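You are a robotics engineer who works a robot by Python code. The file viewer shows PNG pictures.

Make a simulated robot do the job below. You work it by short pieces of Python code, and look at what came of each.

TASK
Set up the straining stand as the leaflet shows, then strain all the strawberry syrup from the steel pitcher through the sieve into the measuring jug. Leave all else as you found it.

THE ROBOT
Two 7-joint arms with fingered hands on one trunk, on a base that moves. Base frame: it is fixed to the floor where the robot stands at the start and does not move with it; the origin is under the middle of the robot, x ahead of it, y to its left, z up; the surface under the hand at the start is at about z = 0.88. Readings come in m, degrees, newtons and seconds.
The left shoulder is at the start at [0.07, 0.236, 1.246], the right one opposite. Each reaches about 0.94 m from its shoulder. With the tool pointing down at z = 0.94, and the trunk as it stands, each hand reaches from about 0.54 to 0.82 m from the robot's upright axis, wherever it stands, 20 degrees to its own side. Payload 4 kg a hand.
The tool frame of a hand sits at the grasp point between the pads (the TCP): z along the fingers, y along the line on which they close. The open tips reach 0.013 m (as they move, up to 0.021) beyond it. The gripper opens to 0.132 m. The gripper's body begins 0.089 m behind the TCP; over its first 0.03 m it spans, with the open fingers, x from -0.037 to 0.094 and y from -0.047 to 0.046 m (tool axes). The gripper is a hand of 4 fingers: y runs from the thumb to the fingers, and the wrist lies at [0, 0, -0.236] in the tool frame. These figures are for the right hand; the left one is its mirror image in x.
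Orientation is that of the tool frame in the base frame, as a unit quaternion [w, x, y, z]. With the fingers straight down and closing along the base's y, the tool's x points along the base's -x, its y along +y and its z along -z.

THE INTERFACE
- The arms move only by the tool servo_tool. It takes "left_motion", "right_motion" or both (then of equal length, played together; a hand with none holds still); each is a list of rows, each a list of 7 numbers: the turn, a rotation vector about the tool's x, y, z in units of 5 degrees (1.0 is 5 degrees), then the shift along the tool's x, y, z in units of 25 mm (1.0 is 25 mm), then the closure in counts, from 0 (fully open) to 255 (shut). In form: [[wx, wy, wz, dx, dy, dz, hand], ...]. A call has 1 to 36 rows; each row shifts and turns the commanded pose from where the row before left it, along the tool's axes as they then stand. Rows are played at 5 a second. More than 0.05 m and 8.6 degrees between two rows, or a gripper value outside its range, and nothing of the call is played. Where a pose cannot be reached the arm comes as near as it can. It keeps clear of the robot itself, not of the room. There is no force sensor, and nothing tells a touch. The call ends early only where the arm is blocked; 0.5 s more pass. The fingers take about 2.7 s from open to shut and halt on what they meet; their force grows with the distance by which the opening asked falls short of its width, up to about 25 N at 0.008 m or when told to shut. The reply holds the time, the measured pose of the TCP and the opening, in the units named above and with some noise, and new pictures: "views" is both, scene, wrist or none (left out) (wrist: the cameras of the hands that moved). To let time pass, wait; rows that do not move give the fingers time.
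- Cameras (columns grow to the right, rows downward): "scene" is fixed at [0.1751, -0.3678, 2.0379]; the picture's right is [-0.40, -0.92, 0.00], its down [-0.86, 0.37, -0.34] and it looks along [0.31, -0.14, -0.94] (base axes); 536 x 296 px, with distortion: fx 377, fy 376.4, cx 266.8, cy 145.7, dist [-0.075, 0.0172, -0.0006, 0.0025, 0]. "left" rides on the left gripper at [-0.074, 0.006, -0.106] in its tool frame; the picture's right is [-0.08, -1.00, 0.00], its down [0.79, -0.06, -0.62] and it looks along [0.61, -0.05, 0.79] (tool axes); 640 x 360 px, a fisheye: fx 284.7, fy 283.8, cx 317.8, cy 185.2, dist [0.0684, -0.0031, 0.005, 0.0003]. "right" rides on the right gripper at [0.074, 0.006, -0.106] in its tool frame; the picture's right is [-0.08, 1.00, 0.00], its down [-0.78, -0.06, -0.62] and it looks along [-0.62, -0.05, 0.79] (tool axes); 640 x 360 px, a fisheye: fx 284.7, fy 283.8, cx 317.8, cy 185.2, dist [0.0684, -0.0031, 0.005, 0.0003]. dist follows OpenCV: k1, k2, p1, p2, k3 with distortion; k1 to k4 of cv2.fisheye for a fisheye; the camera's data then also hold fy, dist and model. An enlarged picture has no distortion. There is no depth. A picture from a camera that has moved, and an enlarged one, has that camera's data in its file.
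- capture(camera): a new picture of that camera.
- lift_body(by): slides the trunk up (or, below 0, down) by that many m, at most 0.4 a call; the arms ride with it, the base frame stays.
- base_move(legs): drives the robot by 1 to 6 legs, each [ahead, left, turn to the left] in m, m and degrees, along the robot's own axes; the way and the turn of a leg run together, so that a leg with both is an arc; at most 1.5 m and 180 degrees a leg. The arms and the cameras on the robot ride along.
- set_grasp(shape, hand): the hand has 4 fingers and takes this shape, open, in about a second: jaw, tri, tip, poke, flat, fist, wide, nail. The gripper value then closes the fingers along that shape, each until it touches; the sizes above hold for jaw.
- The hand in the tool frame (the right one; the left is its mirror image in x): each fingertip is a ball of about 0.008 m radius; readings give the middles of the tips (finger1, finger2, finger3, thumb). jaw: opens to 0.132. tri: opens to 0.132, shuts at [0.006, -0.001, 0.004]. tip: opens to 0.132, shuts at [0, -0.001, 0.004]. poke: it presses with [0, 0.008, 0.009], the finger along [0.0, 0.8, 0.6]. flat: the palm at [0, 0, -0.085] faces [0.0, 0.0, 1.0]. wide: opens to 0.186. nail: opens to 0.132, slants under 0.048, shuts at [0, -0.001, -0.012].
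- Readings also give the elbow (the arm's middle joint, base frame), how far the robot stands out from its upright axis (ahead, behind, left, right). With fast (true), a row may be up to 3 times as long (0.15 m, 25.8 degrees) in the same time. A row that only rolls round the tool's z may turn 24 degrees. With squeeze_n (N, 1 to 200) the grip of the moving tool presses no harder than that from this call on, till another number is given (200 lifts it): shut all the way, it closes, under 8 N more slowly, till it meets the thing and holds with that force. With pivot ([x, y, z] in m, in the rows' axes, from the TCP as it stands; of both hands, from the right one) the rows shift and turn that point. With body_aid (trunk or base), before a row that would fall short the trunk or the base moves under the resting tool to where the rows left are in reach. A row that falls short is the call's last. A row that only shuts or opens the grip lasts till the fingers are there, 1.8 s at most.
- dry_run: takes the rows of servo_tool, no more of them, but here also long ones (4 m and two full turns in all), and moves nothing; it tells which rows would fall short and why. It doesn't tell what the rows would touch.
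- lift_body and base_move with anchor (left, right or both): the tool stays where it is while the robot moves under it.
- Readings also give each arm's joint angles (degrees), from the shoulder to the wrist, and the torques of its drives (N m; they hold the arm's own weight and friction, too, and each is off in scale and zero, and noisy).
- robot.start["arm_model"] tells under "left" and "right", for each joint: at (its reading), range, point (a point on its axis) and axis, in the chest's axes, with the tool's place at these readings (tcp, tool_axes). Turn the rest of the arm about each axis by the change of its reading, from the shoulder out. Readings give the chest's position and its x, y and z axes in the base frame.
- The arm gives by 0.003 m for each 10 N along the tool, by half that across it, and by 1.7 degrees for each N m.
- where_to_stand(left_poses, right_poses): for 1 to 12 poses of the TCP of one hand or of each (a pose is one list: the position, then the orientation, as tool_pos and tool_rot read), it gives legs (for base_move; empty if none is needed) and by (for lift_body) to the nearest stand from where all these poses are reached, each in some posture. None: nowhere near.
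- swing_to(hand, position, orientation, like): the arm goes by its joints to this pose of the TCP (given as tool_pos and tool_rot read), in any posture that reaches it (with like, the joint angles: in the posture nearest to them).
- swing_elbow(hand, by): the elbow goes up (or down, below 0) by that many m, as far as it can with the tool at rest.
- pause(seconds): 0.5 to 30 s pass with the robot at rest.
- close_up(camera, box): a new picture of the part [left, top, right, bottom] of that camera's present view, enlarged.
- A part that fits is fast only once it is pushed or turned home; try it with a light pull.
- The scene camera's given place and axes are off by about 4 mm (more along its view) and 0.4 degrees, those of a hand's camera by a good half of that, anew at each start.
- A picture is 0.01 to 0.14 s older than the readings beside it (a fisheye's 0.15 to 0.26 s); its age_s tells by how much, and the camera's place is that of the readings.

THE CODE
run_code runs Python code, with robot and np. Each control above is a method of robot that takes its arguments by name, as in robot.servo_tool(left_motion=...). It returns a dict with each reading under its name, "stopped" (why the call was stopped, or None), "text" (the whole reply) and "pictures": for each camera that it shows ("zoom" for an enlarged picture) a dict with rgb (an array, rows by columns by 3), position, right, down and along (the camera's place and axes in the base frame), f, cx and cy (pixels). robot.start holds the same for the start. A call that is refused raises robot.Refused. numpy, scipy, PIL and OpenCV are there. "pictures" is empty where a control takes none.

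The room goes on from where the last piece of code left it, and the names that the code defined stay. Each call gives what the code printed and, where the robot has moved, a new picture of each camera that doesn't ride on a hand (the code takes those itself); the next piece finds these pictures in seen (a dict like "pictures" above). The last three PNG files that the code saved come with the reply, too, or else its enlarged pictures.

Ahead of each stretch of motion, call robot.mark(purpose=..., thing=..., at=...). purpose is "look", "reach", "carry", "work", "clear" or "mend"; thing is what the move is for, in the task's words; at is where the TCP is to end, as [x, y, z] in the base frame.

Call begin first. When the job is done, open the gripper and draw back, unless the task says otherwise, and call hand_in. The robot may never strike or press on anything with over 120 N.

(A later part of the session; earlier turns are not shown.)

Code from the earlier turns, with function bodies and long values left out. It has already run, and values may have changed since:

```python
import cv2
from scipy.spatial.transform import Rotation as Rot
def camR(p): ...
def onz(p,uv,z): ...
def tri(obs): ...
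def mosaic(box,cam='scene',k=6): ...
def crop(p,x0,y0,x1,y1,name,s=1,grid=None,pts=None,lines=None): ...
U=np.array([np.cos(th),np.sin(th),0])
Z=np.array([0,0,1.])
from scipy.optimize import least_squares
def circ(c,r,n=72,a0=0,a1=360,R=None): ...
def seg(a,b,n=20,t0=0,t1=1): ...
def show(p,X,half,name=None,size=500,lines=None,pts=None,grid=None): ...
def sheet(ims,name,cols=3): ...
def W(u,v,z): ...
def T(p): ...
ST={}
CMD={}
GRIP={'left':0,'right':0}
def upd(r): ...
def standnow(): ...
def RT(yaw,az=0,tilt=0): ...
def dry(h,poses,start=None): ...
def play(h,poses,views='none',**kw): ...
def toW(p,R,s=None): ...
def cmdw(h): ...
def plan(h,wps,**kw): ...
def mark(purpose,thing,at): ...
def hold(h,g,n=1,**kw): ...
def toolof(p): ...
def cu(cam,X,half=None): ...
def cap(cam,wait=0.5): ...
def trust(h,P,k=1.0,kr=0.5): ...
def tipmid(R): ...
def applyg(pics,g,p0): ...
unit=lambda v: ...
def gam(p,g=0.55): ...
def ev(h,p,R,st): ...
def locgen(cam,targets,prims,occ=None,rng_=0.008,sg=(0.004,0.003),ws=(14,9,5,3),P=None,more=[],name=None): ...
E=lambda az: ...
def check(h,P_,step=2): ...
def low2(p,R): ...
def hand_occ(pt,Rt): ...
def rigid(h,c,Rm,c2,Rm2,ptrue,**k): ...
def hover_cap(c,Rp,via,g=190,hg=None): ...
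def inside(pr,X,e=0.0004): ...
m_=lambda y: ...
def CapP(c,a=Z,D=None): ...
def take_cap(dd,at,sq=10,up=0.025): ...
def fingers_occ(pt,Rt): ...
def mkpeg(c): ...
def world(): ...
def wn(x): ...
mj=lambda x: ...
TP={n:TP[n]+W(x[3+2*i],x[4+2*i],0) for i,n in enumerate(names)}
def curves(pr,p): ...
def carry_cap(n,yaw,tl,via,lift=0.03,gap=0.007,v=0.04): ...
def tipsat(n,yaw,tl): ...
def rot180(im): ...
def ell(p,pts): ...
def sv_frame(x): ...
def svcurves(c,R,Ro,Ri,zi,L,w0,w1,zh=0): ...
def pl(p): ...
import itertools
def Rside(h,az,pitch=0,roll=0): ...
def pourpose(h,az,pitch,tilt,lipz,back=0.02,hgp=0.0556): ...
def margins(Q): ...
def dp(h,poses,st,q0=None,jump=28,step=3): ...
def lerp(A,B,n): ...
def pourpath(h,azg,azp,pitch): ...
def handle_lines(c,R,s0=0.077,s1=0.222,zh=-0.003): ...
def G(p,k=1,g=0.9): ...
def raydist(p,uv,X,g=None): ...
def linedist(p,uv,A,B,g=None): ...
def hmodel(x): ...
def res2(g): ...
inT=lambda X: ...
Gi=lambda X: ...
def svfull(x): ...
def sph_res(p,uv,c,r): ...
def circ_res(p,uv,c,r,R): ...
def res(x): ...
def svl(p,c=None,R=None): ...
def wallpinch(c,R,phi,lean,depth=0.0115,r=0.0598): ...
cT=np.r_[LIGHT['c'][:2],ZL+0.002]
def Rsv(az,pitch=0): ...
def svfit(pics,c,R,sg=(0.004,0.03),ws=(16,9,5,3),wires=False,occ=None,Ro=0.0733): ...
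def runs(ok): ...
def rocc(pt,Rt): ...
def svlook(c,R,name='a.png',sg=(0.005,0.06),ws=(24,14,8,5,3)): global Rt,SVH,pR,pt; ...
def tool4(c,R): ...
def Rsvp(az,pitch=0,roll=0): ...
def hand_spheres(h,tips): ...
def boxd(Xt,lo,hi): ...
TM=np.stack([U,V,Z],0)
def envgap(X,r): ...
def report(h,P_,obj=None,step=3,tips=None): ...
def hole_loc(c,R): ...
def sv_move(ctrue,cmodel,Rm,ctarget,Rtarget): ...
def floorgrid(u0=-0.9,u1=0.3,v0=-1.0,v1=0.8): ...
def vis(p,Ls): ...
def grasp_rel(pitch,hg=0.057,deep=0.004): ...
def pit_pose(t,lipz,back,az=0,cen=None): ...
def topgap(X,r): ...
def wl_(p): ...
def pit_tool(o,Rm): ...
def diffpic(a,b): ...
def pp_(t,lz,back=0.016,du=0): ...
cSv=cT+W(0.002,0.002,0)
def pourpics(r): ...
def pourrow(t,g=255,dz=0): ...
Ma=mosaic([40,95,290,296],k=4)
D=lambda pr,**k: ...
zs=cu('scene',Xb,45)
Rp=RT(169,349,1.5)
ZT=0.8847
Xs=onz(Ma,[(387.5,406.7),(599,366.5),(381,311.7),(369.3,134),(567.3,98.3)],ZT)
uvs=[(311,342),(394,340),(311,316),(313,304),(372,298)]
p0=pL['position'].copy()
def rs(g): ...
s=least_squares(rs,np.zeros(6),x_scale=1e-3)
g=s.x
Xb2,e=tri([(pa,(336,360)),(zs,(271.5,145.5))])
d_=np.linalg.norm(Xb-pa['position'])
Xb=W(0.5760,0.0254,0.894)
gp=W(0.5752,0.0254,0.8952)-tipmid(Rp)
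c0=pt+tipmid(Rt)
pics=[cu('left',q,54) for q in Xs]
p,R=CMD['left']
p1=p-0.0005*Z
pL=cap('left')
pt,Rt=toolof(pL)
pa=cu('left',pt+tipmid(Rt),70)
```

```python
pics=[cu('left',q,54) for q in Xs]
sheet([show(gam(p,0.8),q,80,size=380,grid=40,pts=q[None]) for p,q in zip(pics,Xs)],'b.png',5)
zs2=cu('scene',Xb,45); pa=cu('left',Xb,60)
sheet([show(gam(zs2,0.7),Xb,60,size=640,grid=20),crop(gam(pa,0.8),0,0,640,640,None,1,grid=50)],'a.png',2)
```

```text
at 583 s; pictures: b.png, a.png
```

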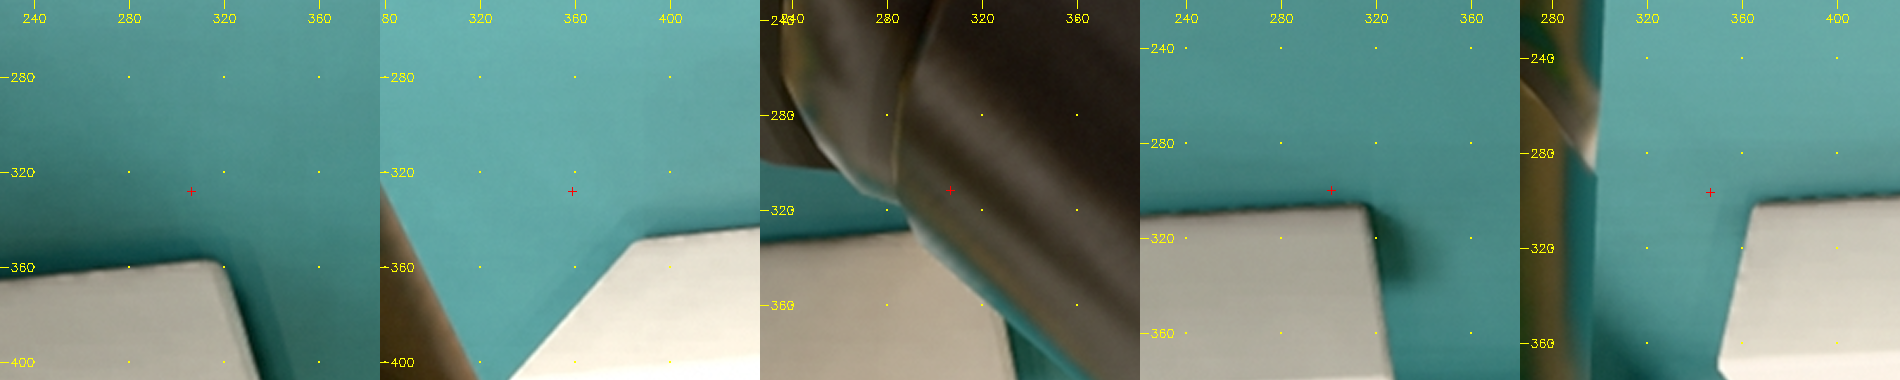

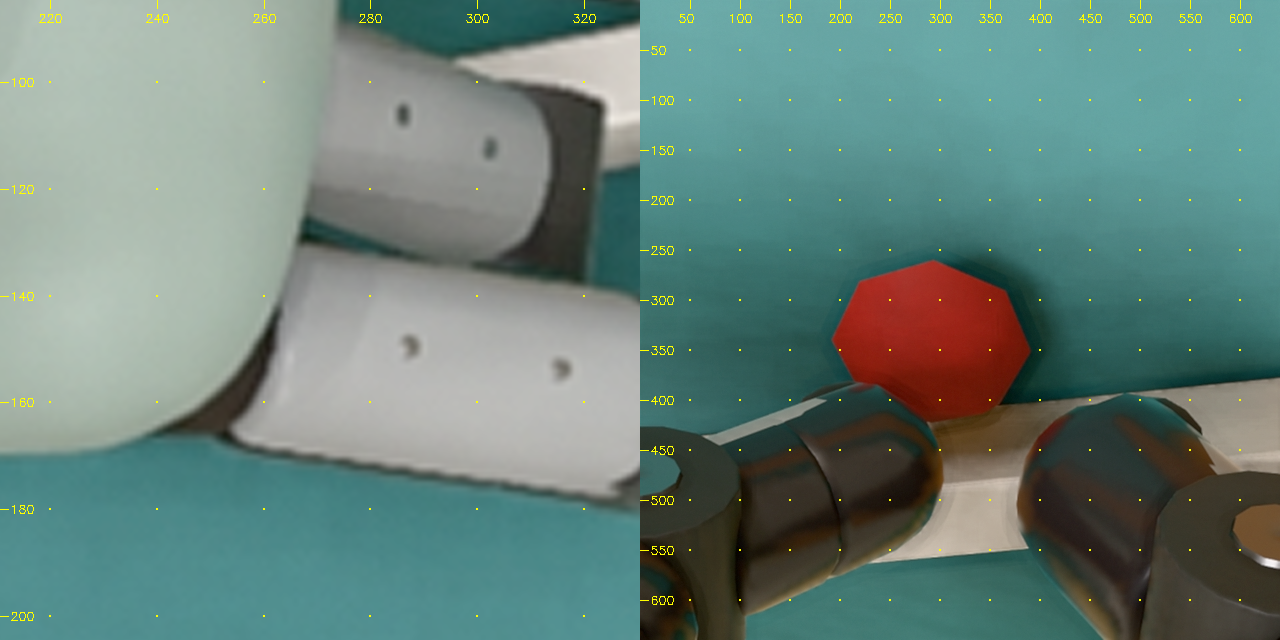

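```python
idx=[0,1,3,4]; uvs={0:(320,356),1:(385,348),3:(318,305),4:(365,301)}
p0=pL['position'].copy()
def rs(g): return np.r_[np.concatenate([raydist(pics[i],uvs[i],Xs[i],g) for i in idx])/0.5,g[:3]/0.005,g[3:]/0.006]
s=least_squares(rs,np.zeros(6),x_scale=1e-3); g=s.x; print(rs(g).round(1),(T(-g[:3])*1000).round(1),np.degrees(T(-g[3:])).round(2))
applyg([pL,pa],g,p0); pt,Rt=toolof(pL); print('true tool',T(pt),'cmd',T(cmdw('left')[0]))
for z in (0.8905,0.894): print(z,[T(onz(pa,q,z)).round(4) for q in ((291,342),(192,340),(390,350),(293,260),(290,422))])
upd(robot.set_grasp(shape='nail',hand='left')); GRIP['left']=0
hold('left',190,1,squeeze_n=5); print(ST['left_fingertips'],ST['left_opening'])
pL2=cap('left'); pb=cu('left',pt+Rt@np.array([0,0,-0.005]),130); zr=None
sheet([crop(gam(pL2,0.7),0,0,640,360,None,1.5),crop(gam(pb,0.7),0,0,640,640,None,1)],'a.png',2)
```

```text
[ 0.5 -0.5 -0.   0.  -1.   0.1  0.5  0.2  0.7  0.   0.1  0.4  0.2  1. ] [-3.5 -0.9 -0.3] [-0.13 -0.08 -0.36]
true tool [0.5733 0.0267 0.9247] cmd [0.5724 0.0274 0.9241]
0.8905 [array([0.5761, 0.0198, 0.8905]), array([0.5746, 0.0091, 0.8905]), array([0.5783, 0.0304, 0.8905]), array([0.5664, 0.0214, 0.8905]), array([0.5863, 0.0181, 0.8905])]
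0.894 [array([0.574 , 0.0202, 0.894 ]), array([0.5726, 0.0098, 0.894 ]), array([0.5762, 0.0306, 0.894 ]), array([0.5646, 0.0218, 0.894 ]), array([0.584 , 0.0186, 0.894 ])]
left t=586.5 T [0.576  0.0241 0.9261] err mm [ 3.5 -3.3  2. ] deg [ 0.19 -0.13  0.27] open 0.0356 q [83.4, 48.8, -122.3, 72.5, -51.6, 5.1, 38.2] chest z 1.4523 stopped None
[[-0.0235, 0.1028, -0.0132], [0.0, 0.0258, -0.0105], [0.0226, 0.1036, -0.0131], [-0.0001, -0.0312, -0.0121]] 0.0356
at 587 s; pictures: scene, a.png
```

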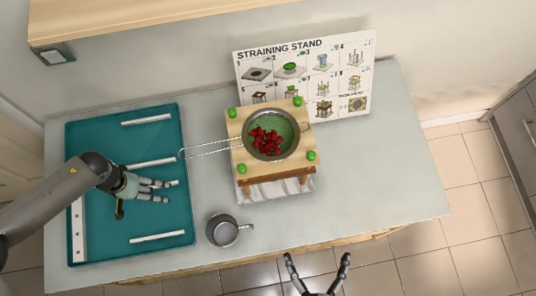

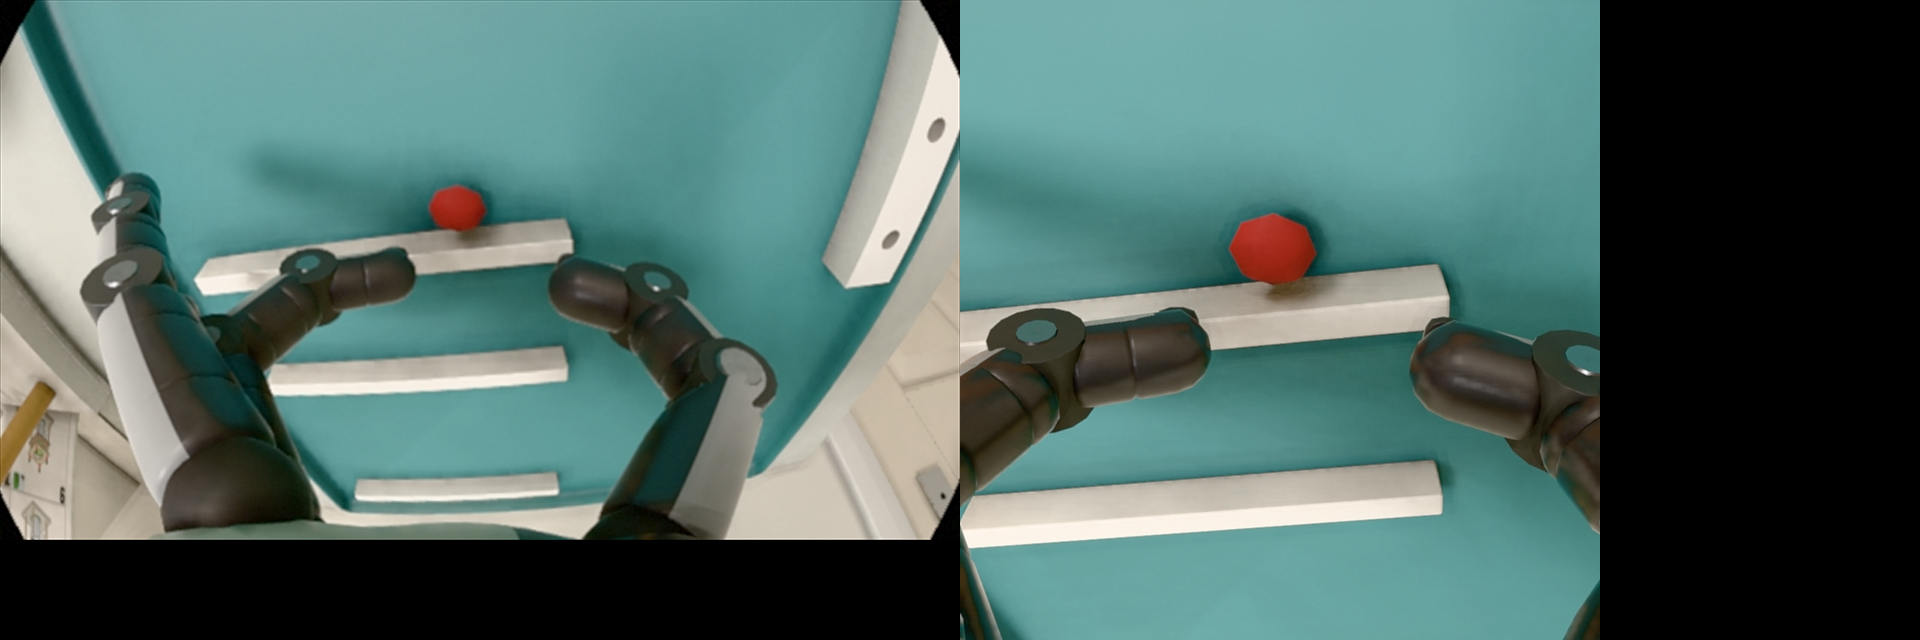

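```python
Xb=W(0.5757,0.0198,0.8905); trust('left',pL)
p,R=CMD['left']; angs=np.cumsum([6,12]+[17.5]*7+[15,9,4.5]); print(angs[-1])
s_=np.sign((R@Rot.from_rotvec([0,0,0.1]).as_matrix())[:,1]@np.cross(R[:,1],Z))
rows=[(p,R@Rot.from_rotvec([0,0,s_*np.radians(a)]).as_matrix(),192) for a in angs]
print('y az',np.degrees(np.arctan2(*T(toW(*rows[-1][:2])[1][:,1])[[1,0]])).round(1),'mid',np.degrees(np.arctan2(*T(toW(*rows[5][:2])[1][:,1])[[1,0]])).round(1))
Rn=RT(0,0,0); TIPN=np.array([0,-0.002,-0.0115])
hov=np.r_[Xb[:2],0.922]-Rn@TIPN
P_=rows+plan('left',[dict(p=hov,R=Rn,v=0.008)],start=rows[-1][:2],g0=192)
print(ev('left',hov,Rn,standnow()),ev('left',hov-0.027*Z,Rn,standnow())); r=dry('left',P_)
if 'every row' in r['text']:
    mark('mend','strawberry piece',hov-0.027*Z); play('left',P_); print(ST['left_fingertips'])
    pL=cap('left'); pt,Rt=toolof(pL); pa=cu('left',Xb,70)
    Xt_=[W(0.5995,0.0622,0.897),W(0.5995,-0.1025,0.897)]
    sheet([crop(gam(pL,0.8),0,0,640,360,None,1.5,pts=np.array(list(Xs)+[Xb])),crop(gam(pa,0.8),0,0,640,640,None,1,grid=50,pts=Xb[None])],'a.png',2)
```

```text
trust [ 0.8 -0.7  0.6] [-0.08 -0.22 -0.06]
169.0
y az 90.0 mid 171.0
29/245/-134 31/260/-136
every row is in reach
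left t=590.2 T [0.5795 0.0203 0.9123] err mm [ 3.8 -1.5  1.8] deg [-0.13  0.1   0.16] open 0.0325 q [82.2, 45.3, -124.7, 67.6, -50.2, 9.0, -130.7] chest z 1.4527 stopped None
[[-0.0231, 0.1016, -0.0109], [-0.0006, 0.0242, -0.0108], [0.0224, 0.1014, -0.012], [0.0006, -0.0258, -0.013]]
at 590 s; pictures: scene, a.png
```

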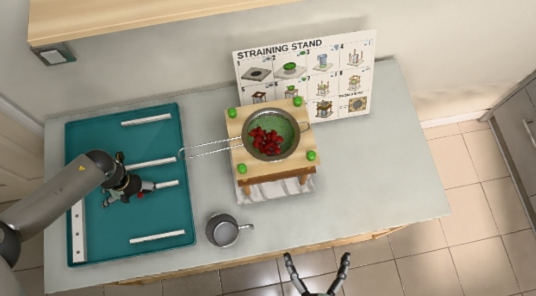

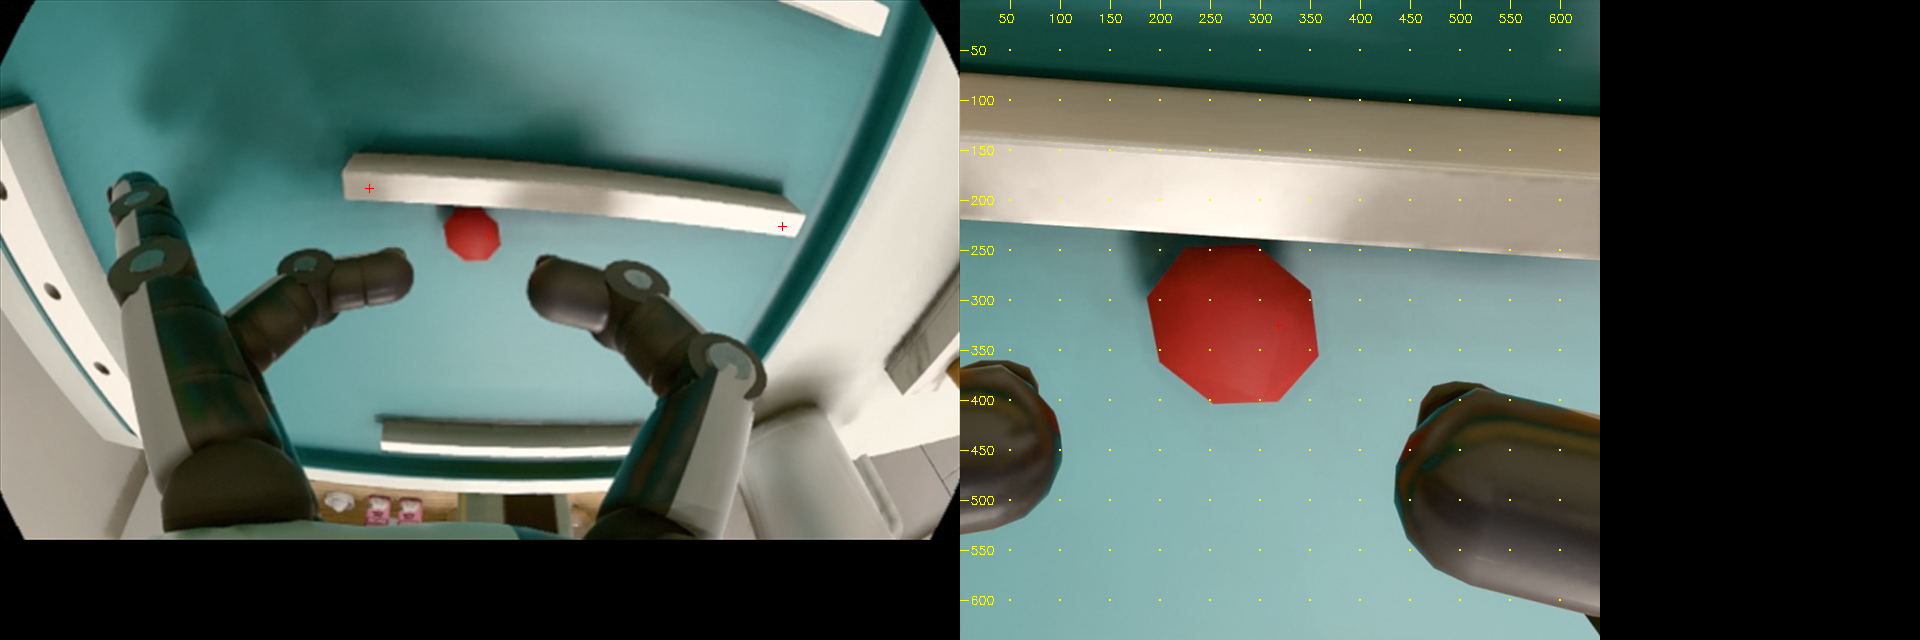

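```python
wR=np.linalg.norm(onz(Ma,(379.5,390),0.897)-onz(Ma,(380.3,402),0.897)); print(wR)
X0=onz(Ma,(400,609.5),ZT); print(T(X0),T(Xs[0]),T(Xs[1]))
Xf=[Xs[0]+wR*U,Xs[1]+wR*U,W(T(X0)[0]+wR,T(Xs[0])[1],ZT),W(T(Xs[2])[0],T(Xs[1])[1],ZT)]
uv_=[(355/1.5,154/1.5),(781/1.5,193/1.5),(382/1.5,421/1.5)]
p0=pL['position'].copy()
def rs(g): return np.r_[np.concatenate([raydist(pL,uv,X,g) for uv,X in zip(uv_,Xf)])/0.7,g[:3]/0.005,g[3:]/0.005]
s=least_squares(rs,np.zeros(6),x_scale=1e-3); g=s.x; print(rs(g).round(1),(T(-g[:3])*1000).round(1),np.degrees(T(-g[3:])).round(2))
applyg([pL,pa],g,p0); pt,Rt=toolof(pL); print('true tool',T(pt),'cmd',T(cmdw('left')[0]))
Xb3=onz(pa,(273,325),0.8902); print('piece',T(Xb3),'size',np.linalg.norm(onz(pa,(187,297),0.8902)-onz(pa,(359,355),0.8902)),'in tool',((Xb3-pt)@Rt).round(4))
tips=np.array(ST['left_fingertips'])
sheet([crop(gam(pa,0.8),0,0,640,640,None,1,lines=[circ(pt+Rt@t,0.008,R=camR(pa).T) for t in tips[[1,3]]])],'a.png')
zs3=cu('scene',Xb,45); sheet([show(gam(zs3,0.7),Xb,90,size=720,grid=20,pts=np.array([Xb3]+[pt+Rt@t for t in tips]))],'b.png')
```

```text
0.009589275929996068
[0.4328 0.0627 0.8847] [0.5884 0.0622 0.8847] [ 0.5892 -0.1025  0.8847]
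[-0.7 -0.   0.6  1.2  0.2 -1.3  0.8  0.7 -0.4  1.5  0.8  0.8] [-3.3 -4.4  2.1] [-0.37 -0.32 -0.22]
true tool [0.5773 0.0209 0.9119] cmd [0.5757 0.0218 0.9105]
piece [0.5714 0.0201 0.8902] size 0.022296642628129432 in tool [ 0.0061 -0.0006  0.0217]
at 590 s; pictures: a.png, b.png
```

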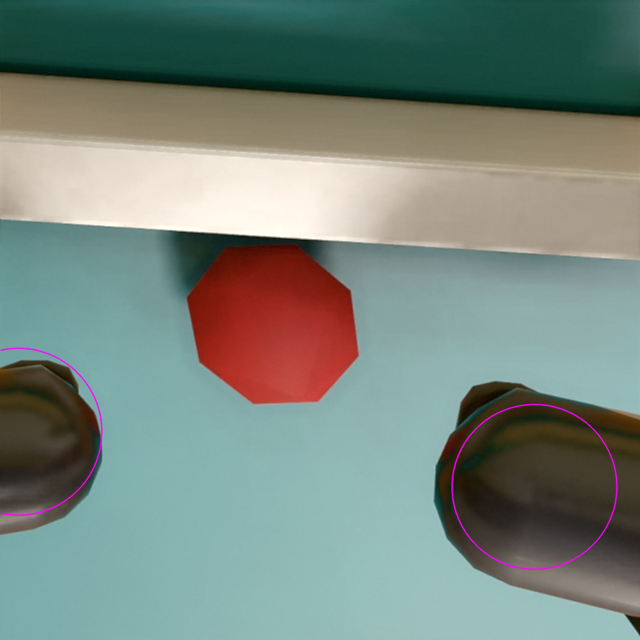

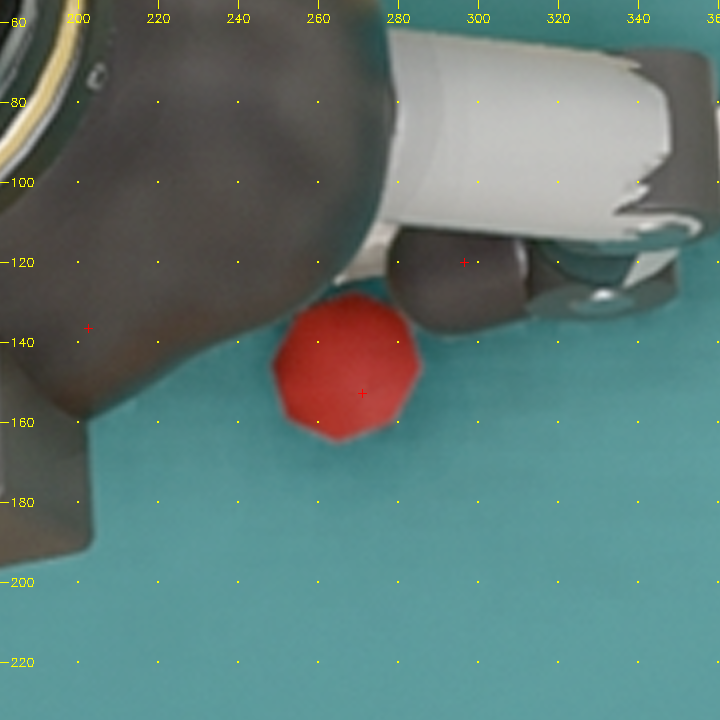

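```python
Xb3=onz(pa,(273,325),0.8945); print(T(Xb3)); tq=np.array(ST['left_joint torques'])
d_=W(T(Xb3-pt)[0]+0.0003,T(Xb3-pt)[1],0); print(T(d_))
play('left',plan('left',[dict(d=d_-0.008*Z,v=0.008,b=0.003),dict(d=-0.0195*Z,v=0.006)])); print((np.array(ST['left_joint torques'])-tq).round(1),ST['left_fingertips'])
pL=cap('left'); pt,Rt=toolof(pL); pa=cu('left',pt+Rt@TIPN,90)
zs3=cu('scene',Xb,45); zr=None
sheet([crop(gam(pa,0.8),0,0,640,640,None,1,grid=50),show(gam(zs3,0.7),Xb,90,size=640)],'a.png',2)
```

```text
[0.5741 0.0203 0.8945]
[-0.003  -0.0006  0.    ]
left t=592.0 T [0.5766 0.0197 0.8835] err mm [ 3.8 -1.6  0.5] deg [-0.13  0.1   0.16] open 0.0325 q [78.5, 43.3, -124.7, 63.9, -47.3, 9.5, -130.9] chest z 1.4527 stopped None
[ 0.3  0.2 -0.5 -0.2 -0.1 -0.  -0. ] [[-0.0231, 0.1016, -0.0109], [-0.0006, 0.0242, -0.0108], [0.0224, 0.1014, -0.012], [0.0006, -0.0258, -0.013]]
at 592 s; pictures: scene, a.png
```

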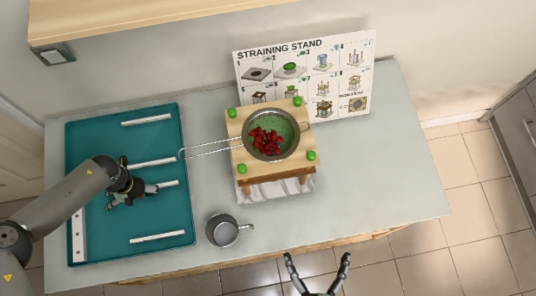

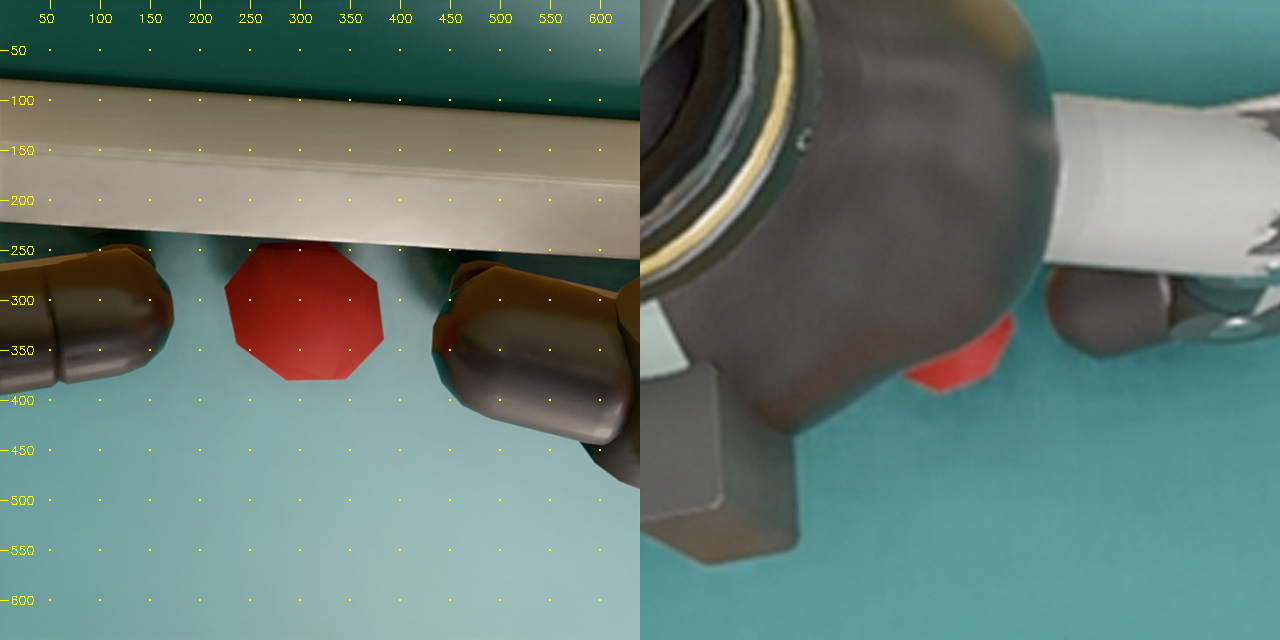

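```python
tq=np.array(ST['left_joint torques'])
play('left',plan('left',[dict(d=-0.003*Z,v=0.002)])); print((np.array(ST['left_joint torques'])-tq).round(1),ST['left_fingertips'])
pL=cap('left'); pt,Rt=toolof(pL); pa=cu('left',pt+Rt@TIPN,90)
sheet([crop(gam(pa,0.8),0,0,640,640,None,1,grid=50)],'a.png',2)
```

```text
left t=593.2 T [0.5772 0.0189 0.8809] err mm [ 4.4 -2.4  0.9] deg [-0.11 -0.01  0.16] open 0.0325 q [78.2, 42.9, -124.7, 63.4, -47.2, 9.5, -130.9] chest z 1.4527 stopped None
[ 0.4  0.   0.1  0.1 -0.  -0.   0. ] [[-0.0231, 0.1016, -0.0109], [-0.0006, 0.0242, -0.0108], [0.0224, 0.1014, -0.012], [0.0006, -0.0258, -0.013]]
at 593 s; pictures: scene, a.png
```

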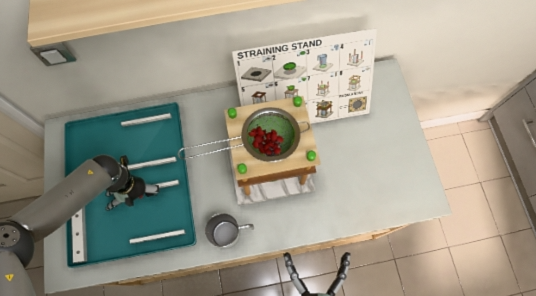

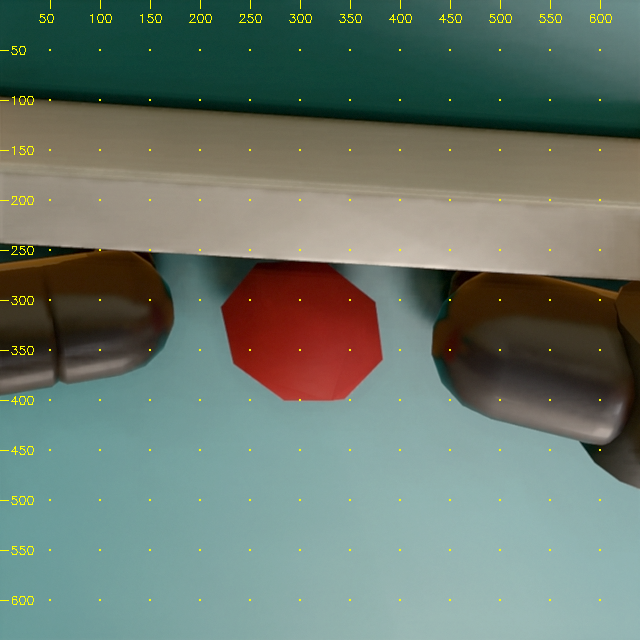

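```python
def redmask(p):
    im=p['rgb'].astype(float); m=((im[...,0]-im[...,1])>25).astype(np.uint8); n,lab,stt,cen=cv2.connectedComponentsWithStats(m); k=1+np.argmax(stt[1:,4]); return lab==k
def width_v(p,z):
    ys,xs=np.nonzero(redmask(p)); X=onz(p,np.c_[xs,ys].astype(float),z)@TM.T; return X[:,1].min(),X[:,1].max(),X[:,0].min(),X[:,0].max()
sc=[(seg_,) for seg_ in ()]
Sv=[(248.5,146),(286,146),(267,128),(265,165)]
zs_old=zs3
print('scene width',np.linalg.norm(onz(zs3,Sv[0],0.893)-onz(zs3,Sv[1],0.893)).round(4),np.linalg.norm(onz(zs3,Sv[2],0.893)-onz(zs3,Sv[3],0.893)).round(4))
for dz in (0.0115,0.008,0.004,0.0):
    z=pt[2]+dz; A,B=onz(pa,(222,309),z),onz(pa,(383,358),z); C=onz(pa,(302,331),z); print(dz,'diag',np.linalg.norm(A-B).round(4),'centre in tool',((C-pt)@Rt).round(4))
for z in (0.004,0.008,0.012,0.016):
    A,B,C=[onz(pa,q,pt[2]+zz) for q,zz in (((300,262),z),((300,185),z),((300,117),z-0.0145))]; print('rail top at',z,'top width',np.linalg.norm(A-B).round(4),'near face x',((A-pt)@Rt).round(4)[0],'far face x top/bottom',((B-pt)@Rt).round(4)[0],((C-pt)@Rt).round(4)[0])
P2=pL
sheet([crop(gam(pL,0.8),0,0,640,360,None,3,grid=20)],'a.png')
```

```text
scene width 0.0202 0.0202
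0.0115 diag 0.0218 centre in tool [ 0.002   0.0001 -0.0115]
0.008 diag 0.0226 centre in tool [ 0.0048 -0.0001 -0.008 ]
0.004 diag 0.0235 centre in tool [ 0.0081 -0.0003 -0.004 ]
0.0 diag 0.0244 centre in tool [ 0.0113 -0.0004  0.    ]
rail top at 0.004 top width 0.0114 near face x -0.0033 far face x top/bottom -0.0147 -0.0164
rail top at 0.008 top width 0.011 near face x -0.0061 far face x top/bottom -0.017 -0.0184
rail top at 0.012 top width 0.0105 near face x -0.0089 far face x top/bottom -0.0194 -0.0204
rail top at 0.016 top width 0.0101 near face x -0.0117 far face x top/bottom -0.0217 -0.0224
at 593 s; pictures: a.png
```

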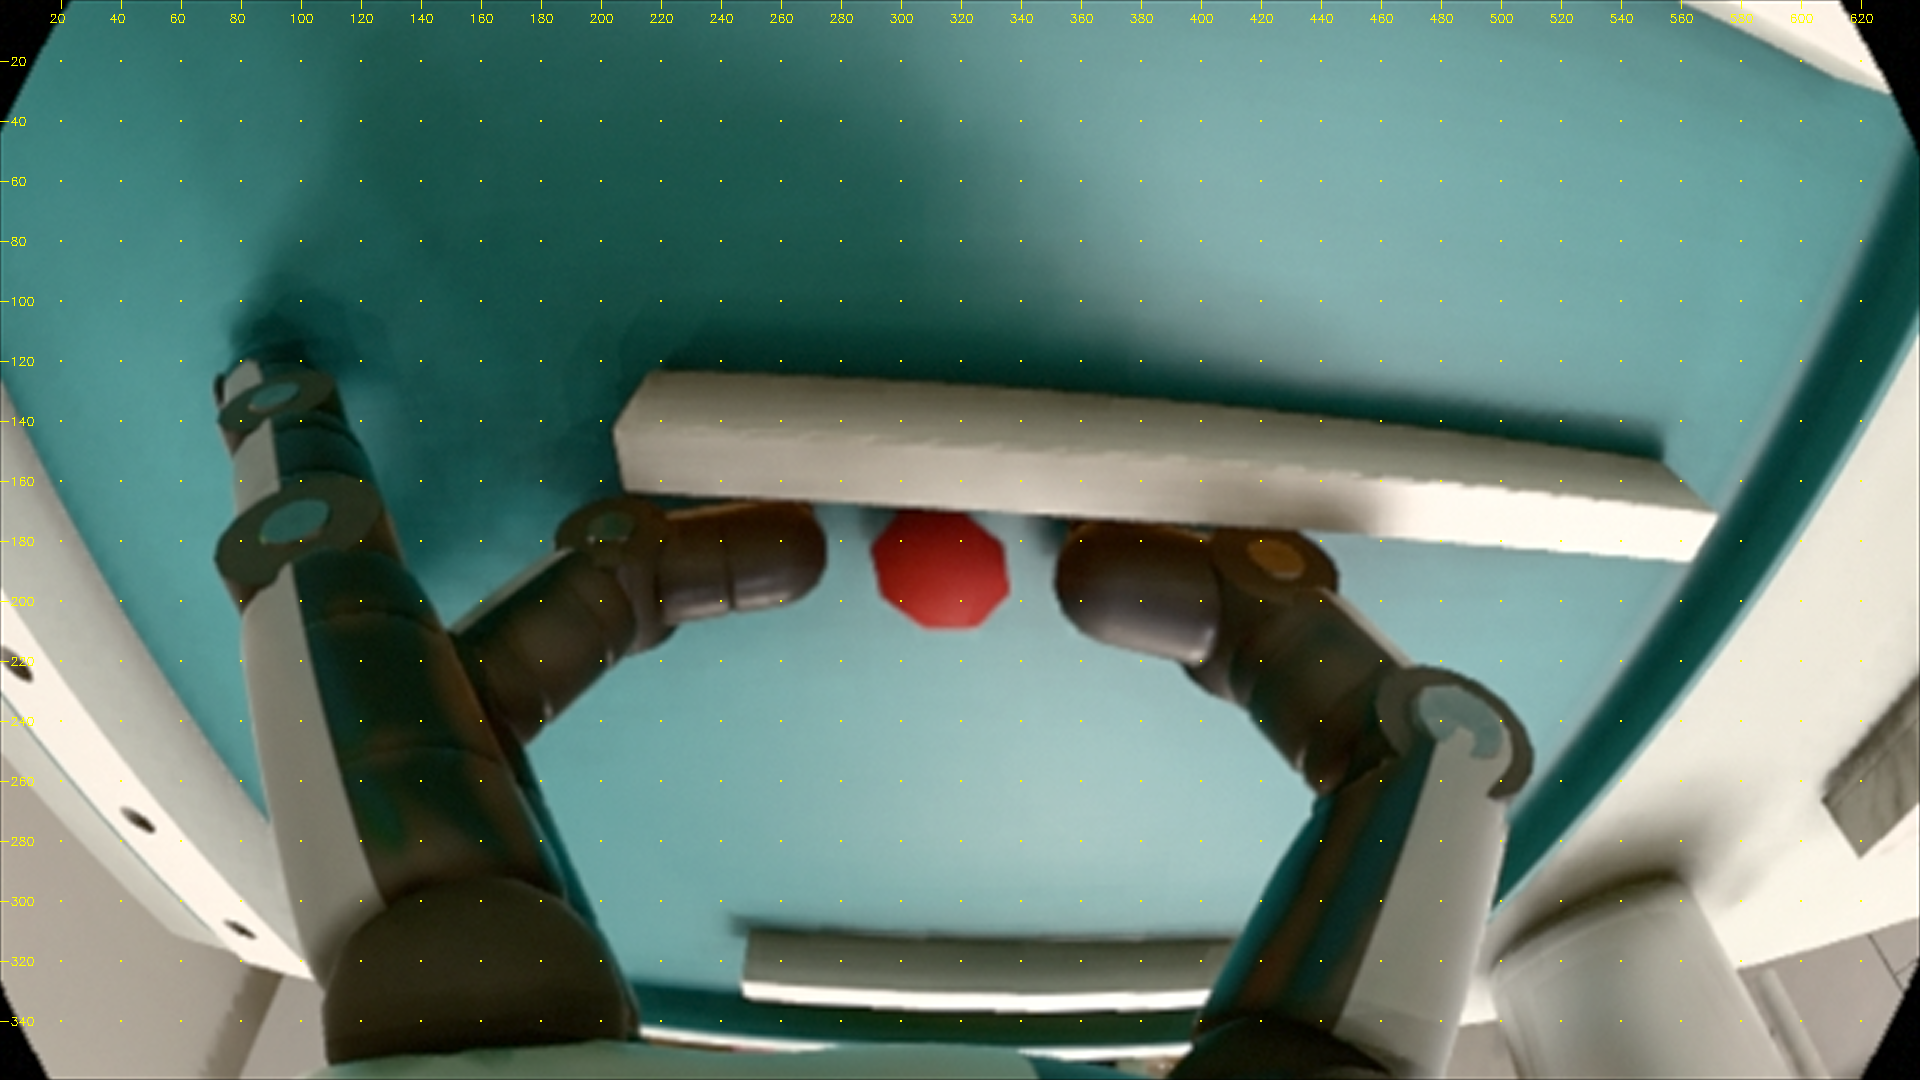

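```python
for dz in (0.004,0.002,0,-0.002,-0.004): print(dz,np.linalg.norm(onz(pL,(216.5,123.5),pt[2]+dz)-onz(pL,(554,154),pt[2]+dz)).round(4),end='; ')
hold('left',255,1,squeeze_n=5); print(ST['left_fingertips'])
pL=cap('left'); pt,Rt=toolof(pL); pa=cu('left',pt+Rt@TIPN,90)
sheet([crop(gam(pa,0.8),0,0,640,640,None,1,grid=50)],'a.png',2)
```

```text
0.004 0.1636; 0.002 0.1667; 0 0.1699; -0.002 0.1731; -0.004 0.1763; left t=594.9 T [0.5762 0.0191 0.8808] err mm [ 3.4 -2.2  0.8] deg [-0.11 -0.01  0.16] open 0.01 q [78.2, 43.0, -124.7, 63.6, -47.2, 9.4, -130.9] chest z 1.4527 stopped None
[[-0.0235, 0.1001, -0.0108], [0.0002, 0.0128, -0.0114], [0.0227, 0.1009, -0.0109], [0.0006, -0.0167, -0.012]]
at 596 s; pictures: scene, a.png
```

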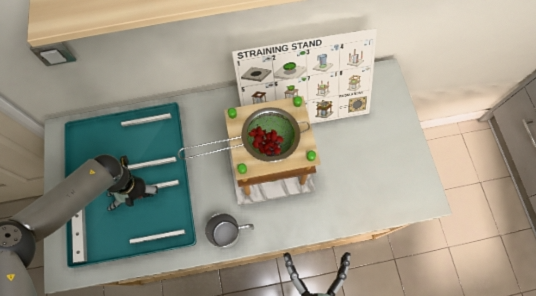

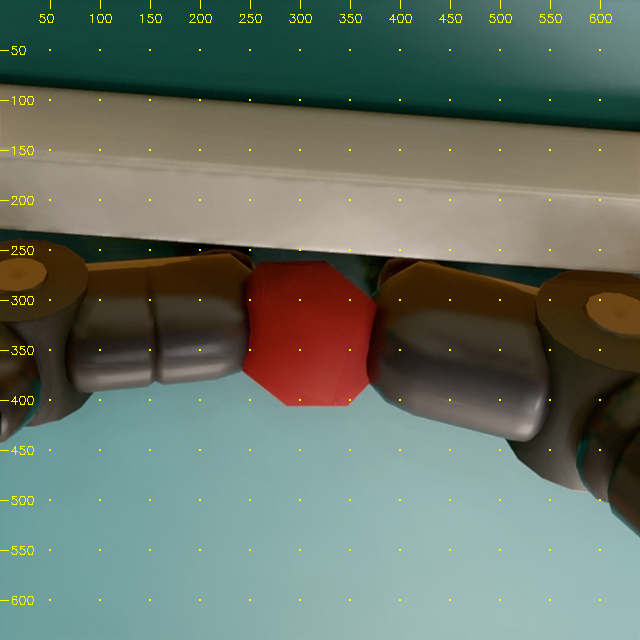

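```python
mark('mend','strawberry piece',cT+0.0*Z)
play('left',plan('left',[dict(d=0.032*Z,v=0.008)])); print(ST['left_fingertips'])
pL=cap('left'); pt,Rt=toolof(pL); pa=cu('left',pt+Rt@TIPN,90)
sheet([crop(gam(pa,0.8),0,0,640,640,None,1,grid=50)],'a.png',2)
st=standnow(); HCl,Hrl=hand_spheres('left',ST['left_fingertips'])
for yaw,az,l in ((0,330,20),(60,330,20),(90,330,20),(120,330,20),(60,330,15),(90,300,20),(45,315,20)):
    Rd=RT(yaw,az,l); best=None
    for z in np.arange(1.135,1.22,0.003):
        pd=np.r_[cSv[:2],z]-Rd@TIPN; Xh=pd+HCl@Rd.T
        gh=topgap(Xh,Hrl).min(); hd_=(np.linalg.norm(Xh[:,None]-seg(cSv+0.07*E(94),cSv+0.24*E(94),30)[None],axis=2).min(1)-Hrl-0.015).min()
        if min(gh,hd_)>0.008: best=z; break
    print(yaw,az,l,best,ev('left',pd,Rd,st))
```

```text
left t=598.6 T [0.5772 0.0181 0.913 ] err mm [ 4.5 -3.2  1. ] deg [-0.01  0.11  0.16] open 0.01 q [82.4, 45.7, -124.3, 68.6, -50.7, 8.3, -130.4] chest z 1.4527 stopped None
[[-0.0228, 0.0892, -0.0036], [0.0002, 0.0128, -0.0114], [0.0231, 0.0867, -0.0012], [0.0001, -0.0162, -0.0125]]
0 330 20 1.218999999999997 24/118/ -95
60 330 20 None 25/120/ -35
90 330 20 1.215999999999997 25/121/  -5
120 330 20 1.2099999999999973 25/124/  24
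60 330 15 None 21/103/ -40
90 300 20 1.2069999999999974 28/101/  -8
45 315 20 1.218999999999997 27/109/ -52
at 600 s; pictures: scene, a.png
```

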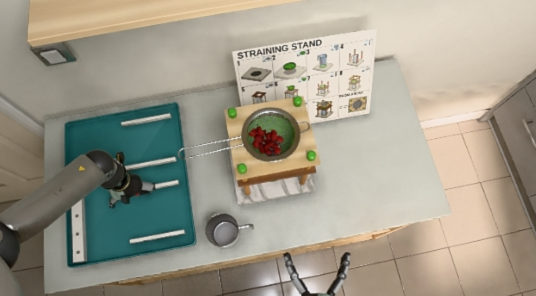

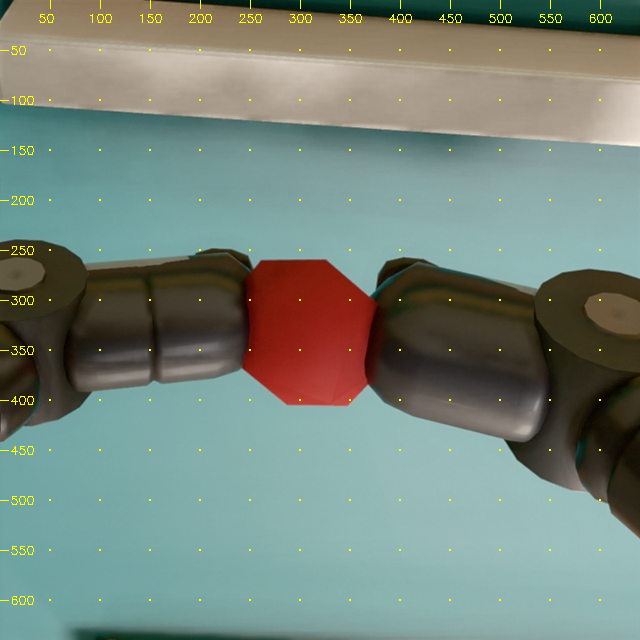

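```python
def nail_spheres(tips):
    out=[]
    for k,t in enumerate(np.array(tips)):
        if k==1: pts=[t,t+[0,0.027,-0.004],np.array([0,0.06,-0.048]),np.array([0,0.035,-0.10])]
        elif k==3: pts=[t,t+[0,-0.027,-0.004],np.array([0,-0.062,-0.05]),np.array([0,-0.04,-0.10])]
        else: pts=[t,t+[0,-0.008,-0.025],np.array([t[0],0.068,-0.055]),np.array([t[0],0.035,-0.10])]
        for a,b in zip(pts[:-1],pts[1:]): out+=[(np.array(a)+(np.array(b)-a)*u,0.0115 if a is pts[0] else 0.013) for u in (0,0.33,0.66,1)]
    out+=[(np.array([0,0,z]),0.048) for z in (-0.125,-0.16,-0.2)]+[(np.array([-0.074,0.006,-0.112]),0.026)]
    return np.array([o[0] for o in out]),np.array([o[1] for o in out])
HCl,Hrl=nail_spheres(ST['left_fingertips']); HCo,_=nail_spheres([[-0.023,0.102,-0.012],[0,0.024,-0.011],[0.023,0.102,-0.012],[0,-0.027,-0.012]])
HCb,Hrb=np.vstack([HCl,HCo]),np.r_[Hrl,Hrl]
def dropgap(p,R):
    Xh=p+HCb@R.T; return min(topgap(Xh,Hrb).min(),(np.linalg.norm(Xh[:,None]-seg(cSv+0.07*E(94),cSv+0.24*E(94),30)[None],axis=2).min(1)-Hrb-0.015).min())
for yaw,az,l in ((150,300,22),(170,290,22),(180,290,22),(180,280,28),(180,300,28),(195,300,22)):
  for off in (0,0.012):
    Rd=RT(yaw,az,l); best=None
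    for z in np.arange(1.135,1.22,0.003):
        pd=np.r_[cSv[:2],z]+off*Rd[:,1]*[1,1,0]-Rd@TIPN
        if dropgap(pd,Rd)>0.007: best=round(z,3); break
    print(yaw,az,l,off,best,ev('left',pd,Rd,st))
```

```text
150 300 22 0 1.192 30/114/  50
150 300 22 0.012 1.195 30/117/  51
170 290 22 0 1.195 30/101/  69
170 290 22 0.012 1.183 30/109/  69
180 290 22 0 1.201 30/ 97/  78
180 290 22 0.012 1.186 31/106/  78
180 280 28 0 1.204 34/ 92/  78
180 280 28 0.012 1.192 34/ 94/  77
180 300 28 0 1.201 34/121/  81
180 300 28 0.012 1.189 34/124/  81
195 300 22 0 1.198 29/109/  95
195 300 22 0.012 1.186 30/114/  95
at 600 s; pictures: none, as the robot has not moved
```

```python
opts=[]
for yaw,az,l,off in itertools.product((150,165,180),(285,305),(10,14,18),(0.008,0.016,0.022)):
    Rd=RT(yaw,az,l)
    for z in np.arange(1.15,1.22,0.003):
        pd=np.r_[cSv[:2],z]+off*unit(Rd[:,1]*[1,1,0])-Rd@TIPN
        if dropgap(pd,Rd)>0.007: opts.append((round(z,3),yaw,az,l,off,pd,Rd)); break
opts.sort(key=lambda o:o[0])
for o in opts[:8]: print(o[:5],ev('left',o[5],o[6],st))
```

```text
(np.float64(1.168), 165, 285, 14, 0.022) 20/107/  62
(np.float64(1.168), 165, 285, 18, 0.022) 26/108/  60
(np.float64(1.168), 180, 285, 14, 0.022) 18/102/  77
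(np.float64(1.168), 180, 285, 18, 0.022) 24/103/  74
(np.float64(1.168), 180, 305, 14, 0.022) 19/114/  75
(np.float64(1.168), 180, 305, 18, 0.022) 25/121/  77
(np.float64(1.171), 165, 285, 18, 0.016) 27/105/  60
(np.float64(1.171), 180, 285, 10, 0.016) 10/ 95/  74
at 600 s; pictures: none, as the robot has not moved
```

```python
Rd=RT(165,285,18); pd=np.r_[cSv[:2],1.172]+0.016*unit(Rd[:,1]*[1,1,0])-Rd@TIPN
P_=plan('left',[dict(p=W(0.565,0.035,1.06),R=RT(50,300,4),b=0.05,v=0.035,w=8),dict(p=W(0.56,-0.01,1.215),R=RT(100,295,10),b=0.06,v=0.035,w=8),dict(p=W(0.575,-0.22,1.235),R=RT(145,290,16),b=0.05,v=0.035,w=8),dict(p=pd+0.06*Z,R=Rd,b=0.015,v=0.035),dict(p=pd+0.03*Z,v=0.015)])
print(len(P_),round(min(dropgap(*toW(q[0],q[1])) for q in P_),4)); check('left',P_,3); r=dry('left',P_)
if 'every row' in r['text'] and min(dropgap(*toW(q[0],q[1])) for q in P_)>0.025:
    play('left',P_); print(ST['left_fingertips'])
    pL,picsL,exL,gL,ims=locgen('left',[(TP['FL']+0.01*Z,54),(TP['FR']+0.01*Z,54),(TP['NR']+0.01*Z,54)],world(),rng_=0.008,sg=(0.005,0.004))
    pt,Rt=toolof(pL); print('true',T(pt),'cmd',T(cmdw('left')[0]))
    sheet([crop(gam(pL,0.8),0,0,640,360,None,2.5,lines=[circ(cSv+0.001*Z,0.073)])],'a.png'); sheet(ims,'b.png')
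```

```text
28 0.0252
[(28, 240), (25, 186), (21, 140), (18, 110), (14, 103), (17, 89), (22, 83), (26, 77), (26, 72), (26, 88), (26, 88)]
every row is in reach
left t=610.1 T [ 0.5983 -0.4163  1.1917] err mm [ 7.5 -1.9  0.1] deg [ 0.13 -0.11  0.18] open 0.0095 q [99.9, 5.8, -107.2, 47.0, -66.0, 21.0, 53.8] chest z 1.4518 stopped None
[[-0.0232, 0.082, 0.0018], [-0.0004, 0.0117, -0.0105], [0.0233, 0.0823, 0.0013], [0.0001, -0.0162, -0.0125]]
  fit n=183/345 med=0.86 in=0.57 [0.0082 0.0029 0.0019 0.0009 0.0033 0.0039]
  left camera shift [-7.4 -4.6 -1.9] [-0.01 -0.19 -0.22]
true [ 0.5921 -0.4153  1.1902] cmd [ 0.5907 -0.4145  1.1916]
at 611 s; pictures: scene, a.png, b.png
```

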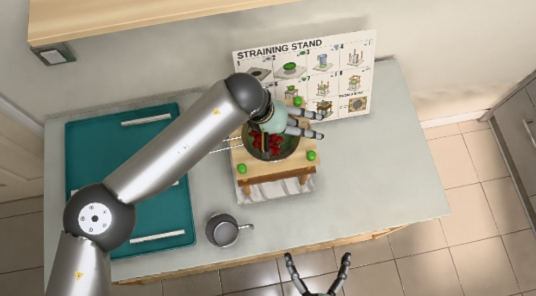

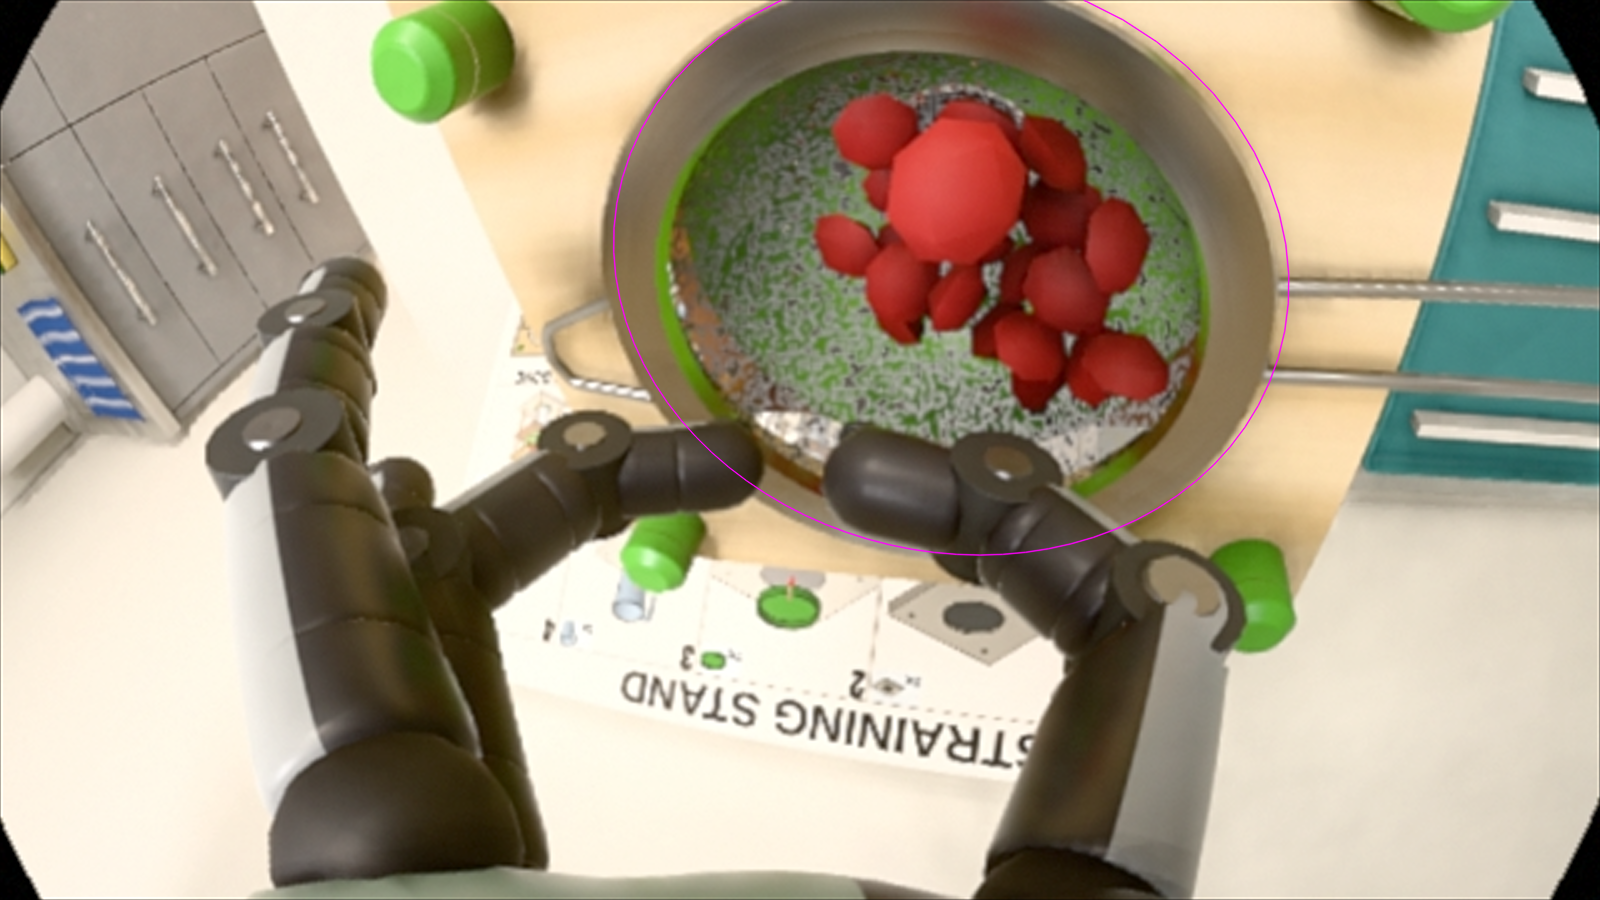

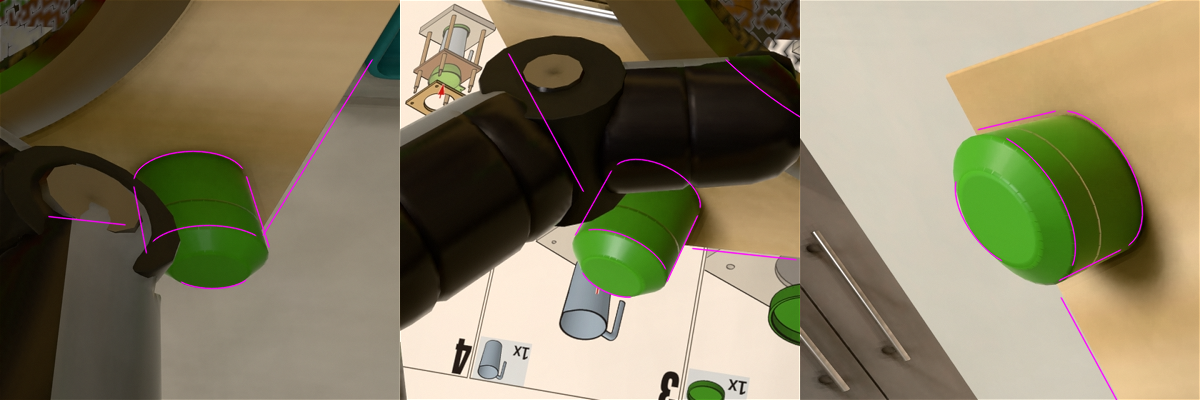

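```python
pL=cap('left',1.0); pR=cap('right',0)
Ma2=mosaic([40,95,290,296],k=4); Mb2=mosaic([270,50,536,296],k=4)
sheet([crop(gam(pL,0.9),0,0,640,360,None,1.5),crop(gam(pR,0.9),0,0,640,360,None,1.5)],'a.png',2); sheet([Ma2['rgb']],'b.png'); sheet([Mb2['rgb']],'c.png')
```

```text
at 611 s; pictures: a.png, b.png, c.png
```

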